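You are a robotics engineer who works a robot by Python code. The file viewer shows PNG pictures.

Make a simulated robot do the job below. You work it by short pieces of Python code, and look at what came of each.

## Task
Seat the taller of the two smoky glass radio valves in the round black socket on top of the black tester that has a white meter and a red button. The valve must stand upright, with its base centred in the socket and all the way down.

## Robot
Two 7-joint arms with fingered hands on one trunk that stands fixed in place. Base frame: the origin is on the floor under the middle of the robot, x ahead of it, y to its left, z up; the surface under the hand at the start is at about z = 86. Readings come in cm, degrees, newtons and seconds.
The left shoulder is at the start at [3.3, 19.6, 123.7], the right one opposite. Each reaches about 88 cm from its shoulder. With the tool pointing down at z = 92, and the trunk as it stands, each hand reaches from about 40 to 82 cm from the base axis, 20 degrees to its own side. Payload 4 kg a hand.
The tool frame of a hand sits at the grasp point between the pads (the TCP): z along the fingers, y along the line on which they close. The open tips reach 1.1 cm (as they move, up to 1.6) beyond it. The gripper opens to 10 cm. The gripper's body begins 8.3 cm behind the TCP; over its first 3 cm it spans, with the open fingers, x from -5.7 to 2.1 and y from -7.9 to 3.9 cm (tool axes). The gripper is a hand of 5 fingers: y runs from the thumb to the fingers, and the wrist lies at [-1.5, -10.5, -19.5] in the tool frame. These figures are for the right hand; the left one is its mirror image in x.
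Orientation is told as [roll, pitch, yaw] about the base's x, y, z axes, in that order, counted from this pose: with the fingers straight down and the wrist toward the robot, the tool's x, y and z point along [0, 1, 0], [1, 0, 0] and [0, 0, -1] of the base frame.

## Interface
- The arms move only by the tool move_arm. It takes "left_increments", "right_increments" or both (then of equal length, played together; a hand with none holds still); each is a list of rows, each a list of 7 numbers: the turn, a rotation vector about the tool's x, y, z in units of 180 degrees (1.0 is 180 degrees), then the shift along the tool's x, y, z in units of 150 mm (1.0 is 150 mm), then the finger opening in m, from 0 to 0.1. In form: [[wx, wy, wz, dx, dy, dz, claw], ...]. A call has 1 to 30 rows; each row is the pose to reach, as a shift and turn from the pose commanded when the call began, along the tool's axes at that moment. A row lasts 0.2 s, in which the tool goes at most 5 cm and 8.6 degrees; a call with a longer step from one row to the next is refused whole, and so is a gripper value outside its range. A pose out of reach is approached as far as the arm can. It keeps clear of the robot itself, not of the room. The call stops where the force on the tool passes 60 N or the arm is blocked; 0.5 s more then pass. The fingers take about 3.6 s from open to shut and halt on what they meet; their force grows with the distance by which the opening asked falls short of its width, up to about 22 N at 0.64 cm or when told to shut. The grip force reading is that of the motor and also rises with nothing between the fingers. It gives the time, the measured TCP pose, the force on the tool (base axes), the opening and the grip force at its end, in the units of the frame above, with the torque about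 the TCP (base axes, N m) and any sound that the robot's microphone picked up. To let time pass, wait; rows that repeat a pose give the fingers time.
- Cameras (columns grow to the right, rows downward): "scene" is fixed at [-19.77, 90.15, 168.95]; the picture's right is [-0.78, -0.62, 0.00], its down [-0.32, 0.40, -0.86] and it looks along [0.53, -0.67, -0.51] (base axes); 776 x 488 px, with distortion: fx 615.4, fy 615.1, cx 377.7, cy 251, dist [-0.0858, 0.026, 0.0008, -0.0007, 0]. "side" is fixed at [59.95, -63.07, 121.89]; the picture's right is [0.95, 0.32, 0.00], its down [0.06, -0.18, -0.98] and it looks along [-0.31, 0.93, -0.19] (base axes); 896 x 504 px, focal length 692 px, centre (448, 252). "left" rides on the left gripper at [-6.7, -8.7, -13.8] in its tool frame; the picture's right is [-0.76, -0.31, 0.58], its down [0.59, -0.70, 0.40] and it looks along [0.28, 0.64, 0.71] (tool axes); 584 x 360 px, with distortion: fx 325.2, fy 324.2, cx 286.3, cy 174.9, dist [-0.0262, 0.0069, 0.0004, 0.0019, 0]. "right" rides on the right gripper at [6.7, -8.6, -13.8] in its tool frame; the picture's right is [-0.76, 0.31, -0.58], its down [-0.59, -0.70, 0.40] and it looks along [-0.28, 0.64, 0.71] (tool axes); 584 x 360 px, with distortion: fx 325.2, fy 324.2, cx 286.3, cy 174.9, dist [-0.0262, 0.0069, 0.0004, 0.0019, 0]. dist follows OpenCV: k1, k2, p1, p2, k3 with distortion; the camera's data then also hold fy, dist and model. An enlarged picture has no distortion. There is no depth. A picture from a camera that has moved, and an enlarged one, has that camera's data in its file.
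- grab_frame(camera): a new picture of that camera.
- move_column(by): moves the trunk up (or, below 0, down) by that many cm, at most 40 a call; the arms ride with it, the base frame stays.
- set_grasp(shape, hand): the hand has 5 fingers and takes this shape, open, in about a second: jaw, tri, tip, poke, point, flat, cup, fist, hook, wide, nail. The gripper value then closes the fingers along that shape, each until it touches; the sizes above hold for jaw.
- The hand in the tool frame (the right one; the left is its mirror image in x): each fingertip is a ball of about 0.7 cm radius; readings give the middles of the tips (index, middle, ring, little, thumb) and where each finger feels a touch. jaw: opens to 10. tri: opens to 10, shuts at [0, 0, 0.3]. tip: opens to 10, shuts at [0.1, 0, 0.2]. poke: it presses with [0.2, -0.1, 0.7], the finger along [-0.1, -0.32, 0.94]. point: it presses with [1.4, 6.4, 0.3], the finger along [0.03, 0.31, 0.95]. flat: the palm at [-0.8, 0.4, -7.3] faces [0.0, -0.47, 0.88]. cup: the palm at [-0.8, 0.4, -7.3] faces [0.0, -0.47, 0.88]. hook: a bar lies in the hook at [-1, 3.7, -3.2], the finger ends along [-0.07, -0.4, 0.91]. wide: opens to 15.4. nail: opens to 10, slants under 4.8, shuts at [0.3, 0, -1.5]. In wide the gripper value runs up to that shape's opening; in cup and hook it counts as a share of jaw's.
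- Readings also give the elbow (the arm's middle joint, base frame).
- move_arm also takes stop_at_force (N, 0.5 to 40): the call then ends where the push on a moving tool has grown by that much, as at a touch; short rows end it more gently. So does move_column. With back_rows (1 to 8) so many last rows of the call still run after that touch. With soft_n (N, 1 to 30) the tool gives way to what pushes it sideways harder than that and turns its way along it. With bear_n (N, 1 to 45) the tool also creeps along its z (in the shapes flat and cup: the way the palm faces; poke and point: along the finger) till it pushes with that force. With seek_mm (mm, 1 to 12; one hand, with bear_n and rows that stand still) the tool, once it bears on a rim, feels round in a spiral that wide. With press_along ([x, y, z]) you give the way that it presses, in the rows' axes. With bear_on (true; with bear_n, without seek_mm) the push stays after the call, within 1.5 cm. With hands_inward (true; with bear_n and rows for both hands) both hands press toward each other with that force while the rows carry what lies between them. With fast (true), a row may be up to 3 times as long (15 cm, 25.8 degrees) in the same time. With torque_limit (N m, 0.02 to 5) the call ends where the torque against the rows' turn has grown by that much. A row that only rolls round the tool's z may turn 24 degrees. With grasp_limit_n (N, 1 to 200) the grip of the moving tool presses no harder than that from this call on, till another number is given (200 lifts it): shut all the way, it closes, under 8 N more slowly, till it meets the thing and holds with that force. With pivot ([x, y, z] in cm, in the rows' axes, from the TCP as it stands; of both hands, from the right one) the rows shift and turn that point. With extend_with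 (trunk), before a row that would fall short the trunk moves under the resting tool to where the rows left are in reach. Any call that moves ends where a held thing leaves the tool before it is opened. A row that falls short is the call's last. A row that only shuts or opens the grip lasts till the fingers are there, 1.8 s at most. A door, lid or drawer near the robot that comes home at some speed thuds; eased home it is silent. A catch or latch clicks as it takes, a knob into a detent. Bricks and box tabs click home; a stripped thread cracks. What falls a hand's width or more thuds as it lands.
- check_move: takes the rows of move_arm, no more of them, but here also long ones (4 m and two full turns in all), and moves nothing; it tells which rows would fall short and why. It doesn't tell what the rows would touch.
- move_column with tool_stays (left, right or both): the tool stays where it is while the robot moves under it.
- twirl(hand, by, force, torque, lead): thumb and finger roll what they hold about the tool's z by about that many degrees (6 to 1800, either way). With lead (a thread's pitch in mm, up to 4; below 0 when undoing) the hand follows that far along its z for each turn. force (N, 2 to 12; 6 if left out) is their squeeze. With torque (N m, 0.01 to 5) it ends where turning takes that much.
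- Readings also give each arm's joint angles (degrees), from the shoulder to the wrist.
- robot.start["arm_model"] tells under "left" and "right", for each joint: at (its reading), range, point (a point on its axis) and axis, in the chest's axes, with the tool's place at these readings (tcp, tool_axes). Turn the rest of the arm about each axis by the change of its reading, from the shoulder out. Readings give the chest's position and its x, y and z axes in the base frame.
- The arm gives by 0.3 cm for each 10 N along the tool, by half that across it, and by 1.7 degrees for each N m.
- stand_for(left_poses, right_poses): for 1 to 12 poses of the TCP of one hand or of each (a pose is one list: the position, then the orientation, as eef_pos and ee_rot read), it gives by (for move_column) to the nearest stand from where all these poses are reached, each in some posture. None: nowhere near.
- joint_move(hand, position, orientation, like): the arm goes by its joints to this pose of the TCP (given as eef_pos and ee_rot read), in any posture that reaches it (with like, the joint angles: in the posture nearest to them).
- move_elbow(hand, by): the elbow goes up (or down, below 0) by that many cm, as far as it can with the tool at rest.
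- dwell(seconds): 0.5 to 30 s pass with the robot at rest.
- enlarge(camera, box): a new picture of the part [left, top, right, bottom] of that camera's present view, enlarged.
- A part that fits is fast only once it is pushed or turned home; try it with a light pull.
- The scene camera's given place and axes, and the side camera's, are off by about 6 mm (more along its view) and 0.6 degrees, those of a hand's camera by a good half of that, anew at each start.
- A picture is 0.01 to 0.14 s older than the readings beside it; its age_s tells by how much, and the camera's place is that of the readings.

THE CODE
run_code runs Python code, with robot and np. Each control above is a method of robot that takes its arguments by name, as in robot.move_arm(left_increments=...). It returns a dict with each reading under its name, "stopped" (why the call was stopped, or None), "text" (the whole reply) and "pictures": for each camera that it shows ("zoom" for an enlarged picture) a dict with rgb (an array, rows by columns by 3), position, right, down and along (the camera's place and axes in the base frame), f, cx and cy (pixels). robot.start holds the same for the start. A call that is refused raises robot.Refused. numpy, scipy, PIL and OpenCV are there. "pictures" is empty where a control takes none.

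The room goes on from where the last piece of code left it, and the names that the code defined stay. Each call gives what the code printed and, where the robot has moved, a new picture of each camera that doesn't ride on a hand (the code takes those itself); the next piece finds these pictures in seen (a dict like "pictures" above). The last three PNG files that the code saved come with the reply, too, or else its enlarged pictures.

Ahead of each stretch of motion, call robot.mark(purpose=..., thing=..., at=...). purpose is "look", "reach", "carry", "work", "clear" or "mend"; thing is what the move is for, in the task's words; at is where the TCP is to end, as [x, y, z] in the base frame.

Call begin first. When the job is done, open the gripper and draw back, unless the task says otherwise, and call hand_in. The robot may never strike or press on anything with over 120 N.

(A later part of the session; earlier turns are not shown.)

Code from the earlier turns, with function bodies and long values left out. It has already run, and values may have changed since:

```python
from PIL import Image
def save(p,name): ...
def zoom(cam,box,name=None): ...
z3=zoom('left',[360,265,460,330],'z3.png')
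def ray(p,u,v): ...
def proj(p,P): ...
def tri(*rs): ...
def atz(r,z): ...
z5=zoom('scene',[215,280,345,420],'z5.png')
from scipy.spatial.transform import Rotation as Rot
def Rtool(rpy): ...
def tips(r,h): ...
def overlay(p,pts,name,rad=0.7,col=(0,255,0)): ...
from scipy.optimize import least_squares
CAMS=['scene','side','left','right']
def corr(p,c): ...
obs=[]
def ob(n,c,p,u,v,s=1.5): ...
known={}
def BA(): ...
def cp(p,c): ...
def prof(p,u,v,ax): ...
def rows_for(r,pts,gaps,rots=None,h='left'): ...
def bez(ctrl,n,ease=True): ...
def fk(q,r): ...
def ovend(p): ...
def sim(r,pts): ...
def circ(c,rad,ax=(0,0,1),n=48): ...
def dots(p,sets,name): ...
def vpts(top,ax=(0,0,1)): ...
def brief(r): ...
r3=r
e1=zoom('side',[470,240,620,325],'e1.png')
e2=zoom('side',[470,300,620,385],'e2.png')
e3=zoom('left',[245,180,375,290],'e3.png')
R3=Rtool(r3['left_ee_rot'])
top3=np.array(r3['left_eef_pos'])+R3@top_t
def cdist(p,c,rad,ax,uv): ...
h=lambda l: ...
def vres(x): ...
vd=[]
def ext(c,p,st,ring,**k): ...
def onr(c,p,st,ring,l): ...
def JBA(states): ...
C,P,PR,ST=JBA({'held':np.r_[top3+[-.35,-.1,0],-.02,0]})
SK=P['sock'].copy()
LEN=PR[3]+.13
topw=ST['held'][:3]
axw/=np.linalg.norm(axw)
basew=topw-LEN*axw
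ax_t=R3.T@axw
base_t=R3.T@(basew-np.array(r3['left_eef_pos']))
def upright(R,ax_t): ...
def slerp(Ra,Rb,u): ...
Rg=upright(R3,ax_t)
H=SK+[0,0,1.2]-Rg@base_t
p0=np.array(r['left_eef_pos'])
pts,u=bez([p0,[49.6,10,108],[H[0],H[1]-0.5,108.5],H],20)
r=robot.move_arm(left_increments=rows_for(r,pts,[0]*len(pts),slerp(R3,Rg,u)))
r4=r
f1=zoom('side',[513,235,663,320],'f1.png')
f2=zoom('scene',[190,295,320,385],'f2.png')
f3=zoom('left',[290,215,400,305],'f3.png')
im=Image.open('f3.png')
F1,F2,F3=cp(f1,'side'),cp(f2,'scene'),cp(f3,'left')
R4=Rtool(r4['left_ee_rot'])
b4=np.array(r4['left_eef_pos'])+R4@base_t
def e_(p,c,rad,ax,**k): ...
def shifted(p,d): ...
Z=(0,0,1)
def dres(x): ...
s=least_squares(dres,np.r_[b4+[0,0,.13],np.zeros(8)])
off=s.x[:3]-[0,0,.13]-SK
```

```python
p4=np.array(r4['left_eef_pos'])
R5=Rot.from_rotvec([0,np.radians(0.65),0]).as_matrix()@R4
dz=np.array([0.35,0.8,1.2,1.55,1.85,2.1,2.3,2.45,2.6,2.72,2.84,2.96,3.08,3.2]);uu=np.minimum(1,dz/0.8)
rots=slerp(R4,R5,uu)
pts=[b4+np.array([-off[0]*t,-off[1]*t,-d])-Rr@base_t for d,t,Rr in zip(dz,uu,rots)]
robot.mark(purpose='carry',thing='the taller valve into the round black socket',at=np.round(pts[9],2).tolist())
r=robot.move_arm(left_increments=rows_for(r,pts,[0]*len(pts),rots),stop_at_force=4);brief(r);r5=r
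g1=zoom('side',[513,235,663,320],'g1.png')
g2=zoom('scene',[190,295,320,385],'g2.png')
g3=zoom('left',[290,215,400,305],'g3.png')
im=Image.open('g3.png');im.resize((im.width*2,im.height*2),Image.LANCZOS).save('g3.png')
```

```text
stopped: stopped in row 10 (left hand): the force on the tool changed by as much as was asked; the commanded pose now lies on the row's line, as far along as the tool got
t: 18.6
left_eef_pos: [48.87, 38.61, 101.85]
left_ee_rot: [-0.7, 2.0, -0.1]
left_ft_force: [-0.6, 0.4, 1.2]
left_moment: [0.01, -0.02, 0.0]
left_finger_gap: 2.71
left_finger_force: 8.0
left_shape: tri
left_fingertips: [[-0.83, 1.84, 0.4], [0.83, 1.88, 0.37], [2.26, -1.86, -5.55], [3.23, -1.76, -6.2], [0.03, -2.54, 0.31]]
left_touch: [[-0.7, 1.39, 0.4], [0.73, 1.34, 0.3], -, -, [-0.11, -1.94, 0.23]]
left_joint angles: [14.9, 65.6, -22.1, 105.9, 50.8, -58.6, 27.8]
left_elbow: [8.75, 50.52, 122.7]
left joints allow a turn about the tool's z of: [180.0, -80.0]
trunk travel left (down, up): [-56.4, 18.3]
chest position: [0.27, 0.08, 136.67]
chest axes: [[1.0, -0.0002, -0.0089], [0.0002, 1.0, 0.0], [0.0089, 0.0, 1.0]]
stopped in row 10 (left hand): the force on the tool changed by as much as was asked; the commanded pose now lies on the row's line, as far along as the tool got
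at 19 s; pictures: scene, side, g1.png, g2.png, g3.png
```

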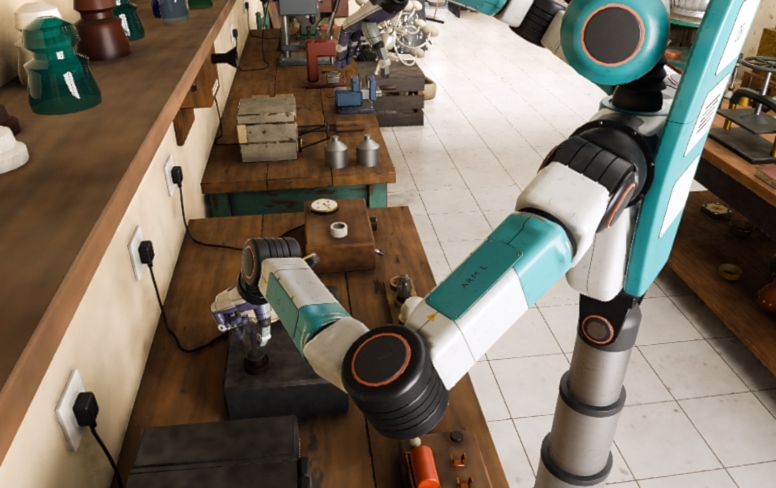

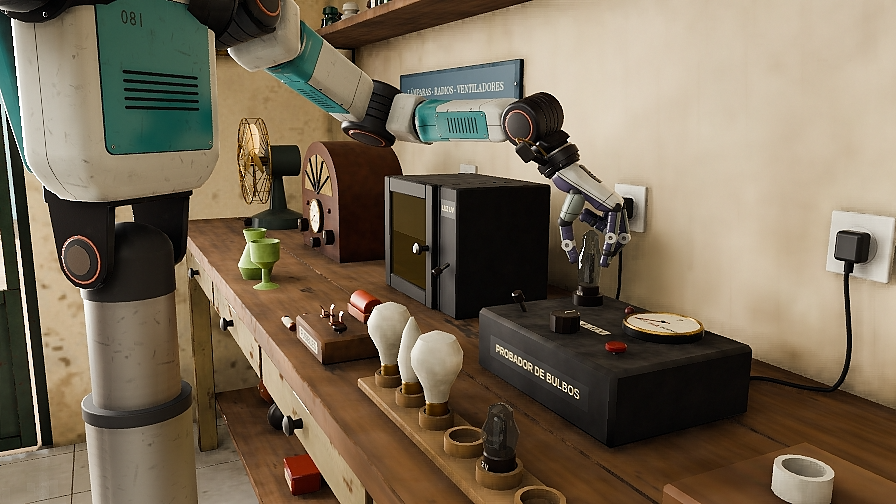

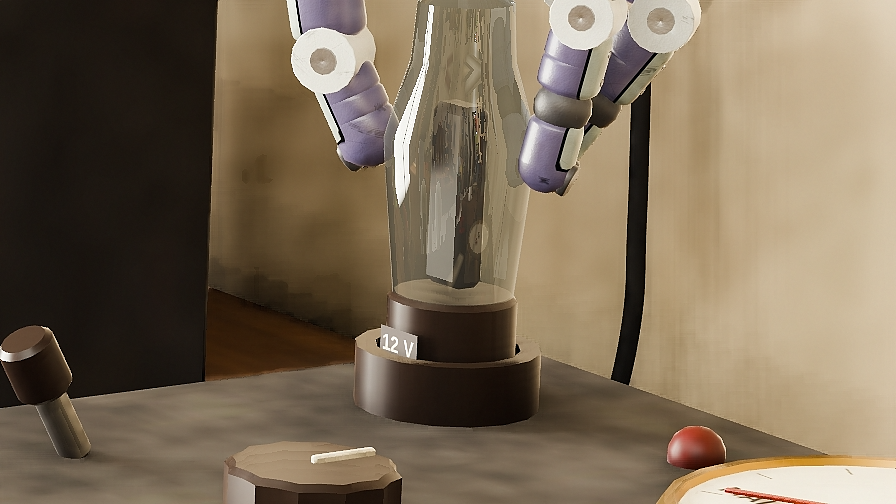

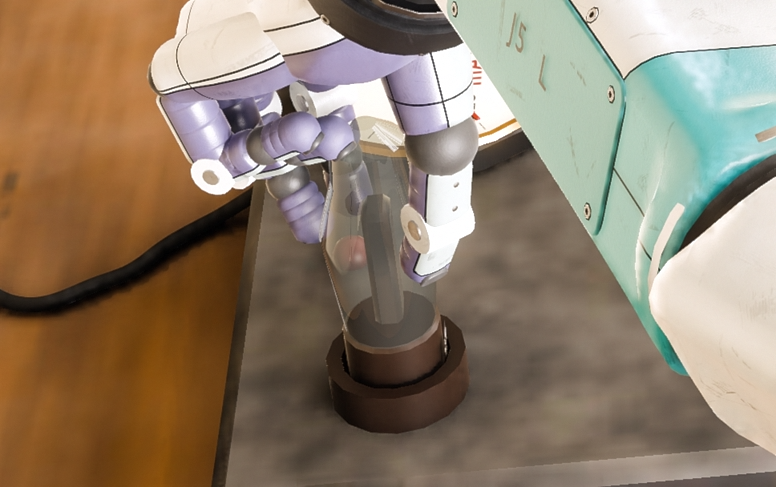

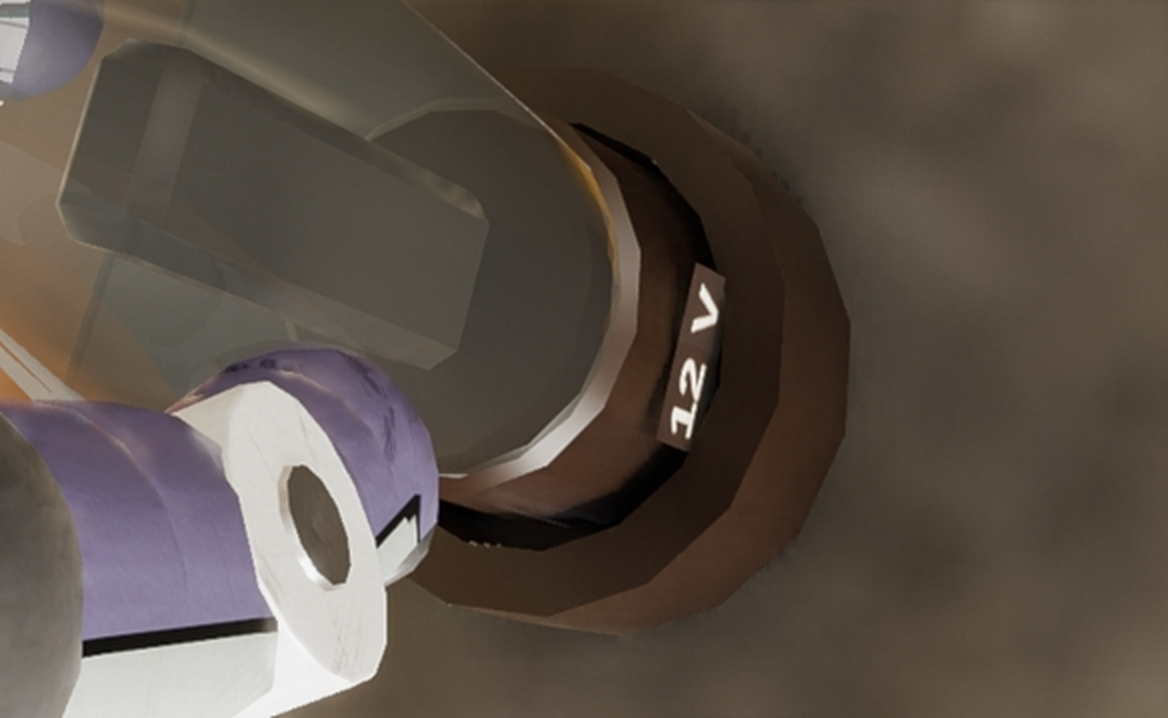

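```python
Z3,Z5=cp(z3,'left'),cp(z5,'scene')
Z3=shifted(Z3,np.array([257,186])-proj(Z3,SK))
B=shifted(F2,s.x[7:9]);D=shifted(F3,s.x[9:11]);A=shifted(F1,s.x[5:7])
pz3=[(244,145),(280,142),(310,166),(317,205),(295,235),(259,238),(229,212),(222,174)]
pf2=[(369,378),(380,363),(400,356),(421,359),(430,373)]
pf3=h([(763,351),(771,436),(723,503),(645,513)])
for nm,sets in (('all',[(Z3,pz3),(B,pf2),(D,pf3)]),('scene',[(B,pf2)]),('hand',[(D,pf3),(Z3,pz3)])):
    q=least_squares(lambda x:[cdist(p,SK-[0,0,x[0]],x[1],Z,uv) for p,l in sets for uv in l],[1.1,1.0]);print(nm,'contact depth, radius',q.x.round(3),q.fun.round(1))
G1,G2,G3=cp(g1,'side'),cp(g2,'scene'),cp(g3,'left')
def gres(x):
    bt=x[:3];A,B,D=shifted(G1,s.x[5:7]),shifted(G2,s.x[7:9]),shifted(G3,x[3:5])
    r_=e_(A,bt,1.58,Z,l=387,r=517.5,b=313)+e_(B,bt,1.58,Z,l=344,r=441,b=355)
    r_+=[cdist(D,SK,1.79,Z,uv)/2 for uv in h([(582,123),(655,161),(702,225),(686,452),(620,520),(548,550),(480,544)])]
    r_+=[cdist(D,SK,2.29,Z,uv)/2 for uv in h([(592,68),(683,108),(750,187),(785,290),(778,400),(730,505),(645,583),(545,614),(450,604)])]
    r_+=[cdist(D,bt,1.59,Z,uv)/2 for uv in h([(641,253),(634,333),(603,408),(548,466),(490,488),(618,182)])]
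    return r_
q=least_squares(gres,np.r_[SK+[0,0,1.2],0,0]);print('base top ring - rim',q.x[:3]-SK,'base depth',2.21-(q.x[2]-SK[2]),q.fun.round(1))
```

```text
all contact depth, radius [0.918 1.001] [ 2.   0.8 -0.8 -2.8 -3.5 -1.5 -0.1  2.4 -0.4 -1.3 -1.2 -0.4  0.5  1.2  1.6  1.7  0.1]
scene contact depth, radius [0.972 1.005] [-0.3 -0.3 -0.   0.4  0.1]
hand contact depth, radius [0.879 1.006] [ 1.5  2.2  2.1 -0.1  1.2  0.4 -0.8 -2.4 -3.3 -1.8 -0.8  1.5]
base top ring - rim [ 0.04833972 -0.06080661  1.23337861] base depth 0.9766213855143553 [ 0.8 -0.7 -0.  -0.1  0.2  0.  -0.5 -0.  -0.1 -0.3 -0.2  0.2 -1.  -1.2 -0.4 -0.3  0.4  0.4  0.3  0.  -0.7 -0.6  0.2 -0.4  0.1  0.6 -0.4 -0. ]
at 19 s; pictures: none, as the robot has not moved
```

```python
p5=np.array(r['left_eef_pos'])
end=p5+[-1,-2,15]
robot.mark(purpose='clear',thing='the taller valve seated in the socket',at=end.round(2).tolist())
pts,u=bez([p5,p5+[0,0,8],p5+[0,0,11],end],10)
gaps=[5.6,5.6,5.6,5.8,6.3,7,7.8,8.6,9.3,10]
r=robot.move_arm(left_increments=rows_for(r,[p5]+list(pts),[5.6]+gaps));brief(r)
k1=zoom('side',[500,215,690,322],'k1.png')
k2=zoom('scene',[190,280,360,400],'k2.png')
k3=zoom('left',[330,230,460,330],'k3.png')
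topf=SK+[0,0,-1.0+LEN]
for k,c,n in((k1,'side','k1'),(k2,'scene','k2'),(k3,'left','k3')):
    print(c,'expected top',proj(cp(k,c),topf).round(1))
    dots(cp(k,c),[(np.array([topf]),(0,255,0))],n+'.png')
```

```text
stopped: None
t: 22.3
left_eef_pos: [47.91, 36.53, 117.06]
left_ee_rot: [-0.8, 2.0, 0.0]
left_ft_force: [-0.4, 0.3, -0.4]
left_moment: [-0.04, 0.03, 0.0]
left_finger_gap: 9.85
left_finger_force: 0.1
left_shape: tri
left_fingertips: [[-0.87, 5.48, -0.07], [0.88, 5.48, 0.35], [2.34, -1.66, -4.05], [3.36, -1.51, -4.87], [-0.01, -5.64, 0.31]]
left_joint angles: [29.6, 70.4, -17.6, 115.7, 62.3, -78.3, 30.9]
left_elbow: [10.89, 51.75, 127.42]
left joints allow a turn about the tool's z of: [190.0, -140.0]
trunk travel left (down, up): [-56.4, 18.3]
chest position: [0.3, 0.09, 136.67]
chest axes: [[1.0, 0.0003, -0.0091], [-0.0003, 1.0, -0.0001], [0.0091, 0.0001, 1.0]]
side expected top [429.3  72.2]
scene expected top [291.1 152.5]
left expected top [116.9 144.6]
at 22 s; pictures: scene, side, k1.png, k2.png, k3.png
```

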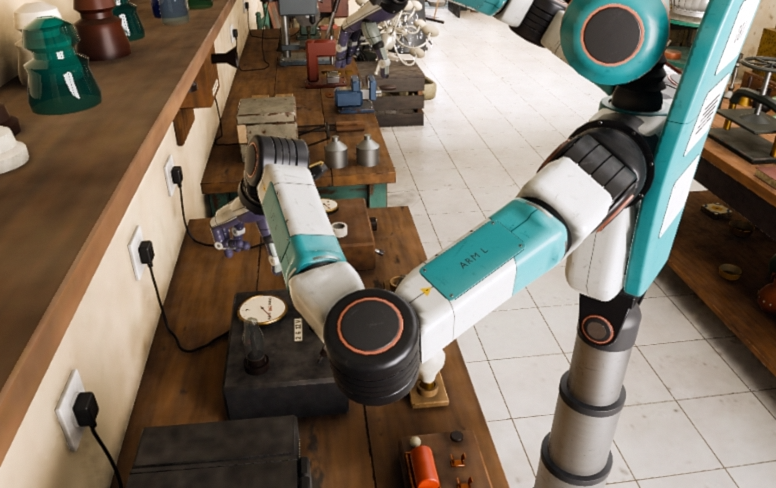

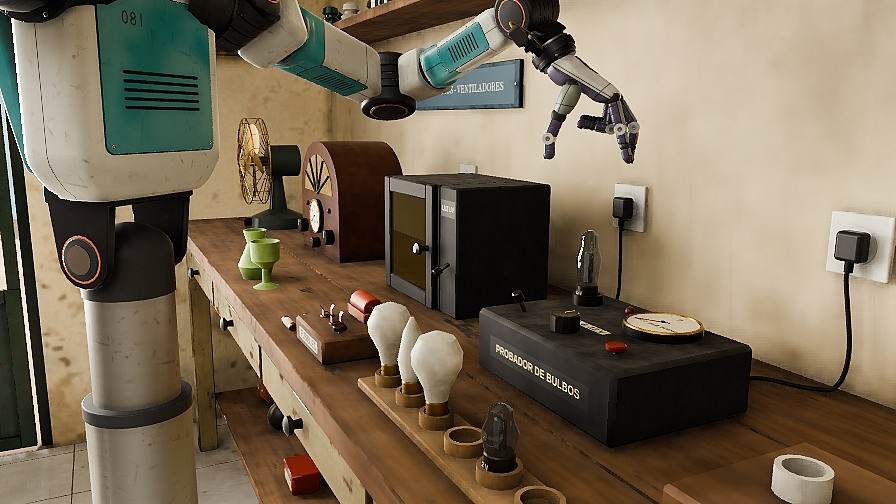

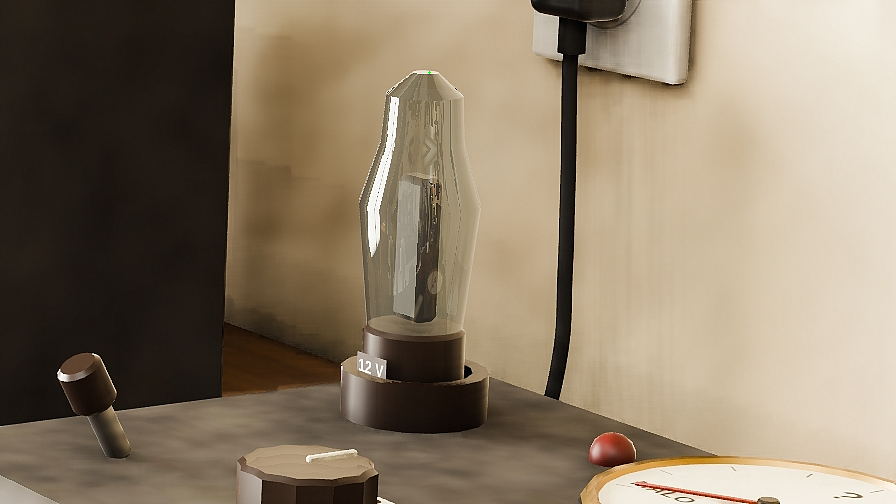

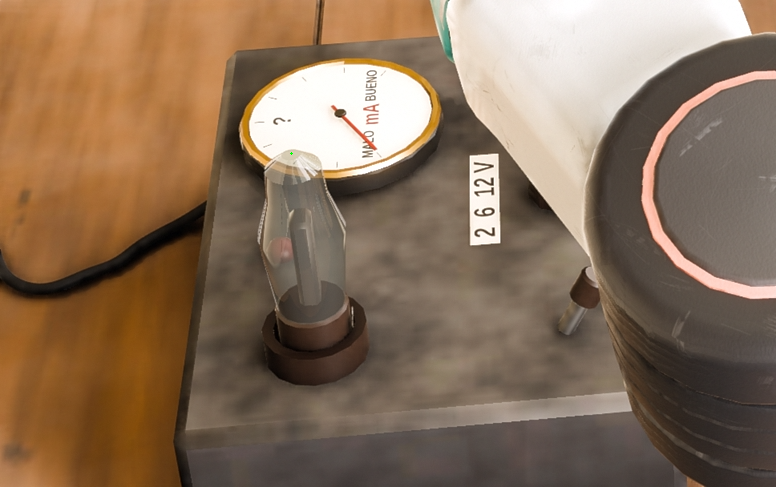

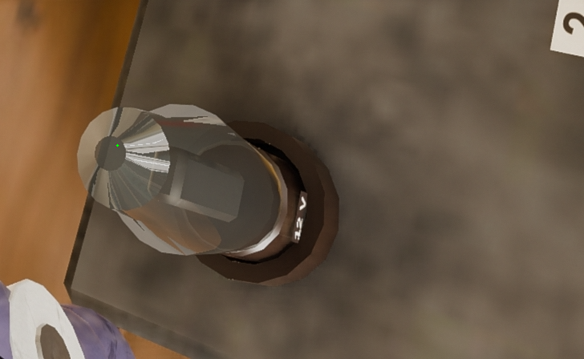

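Request:
hand_in()

```text
Handed in.
```

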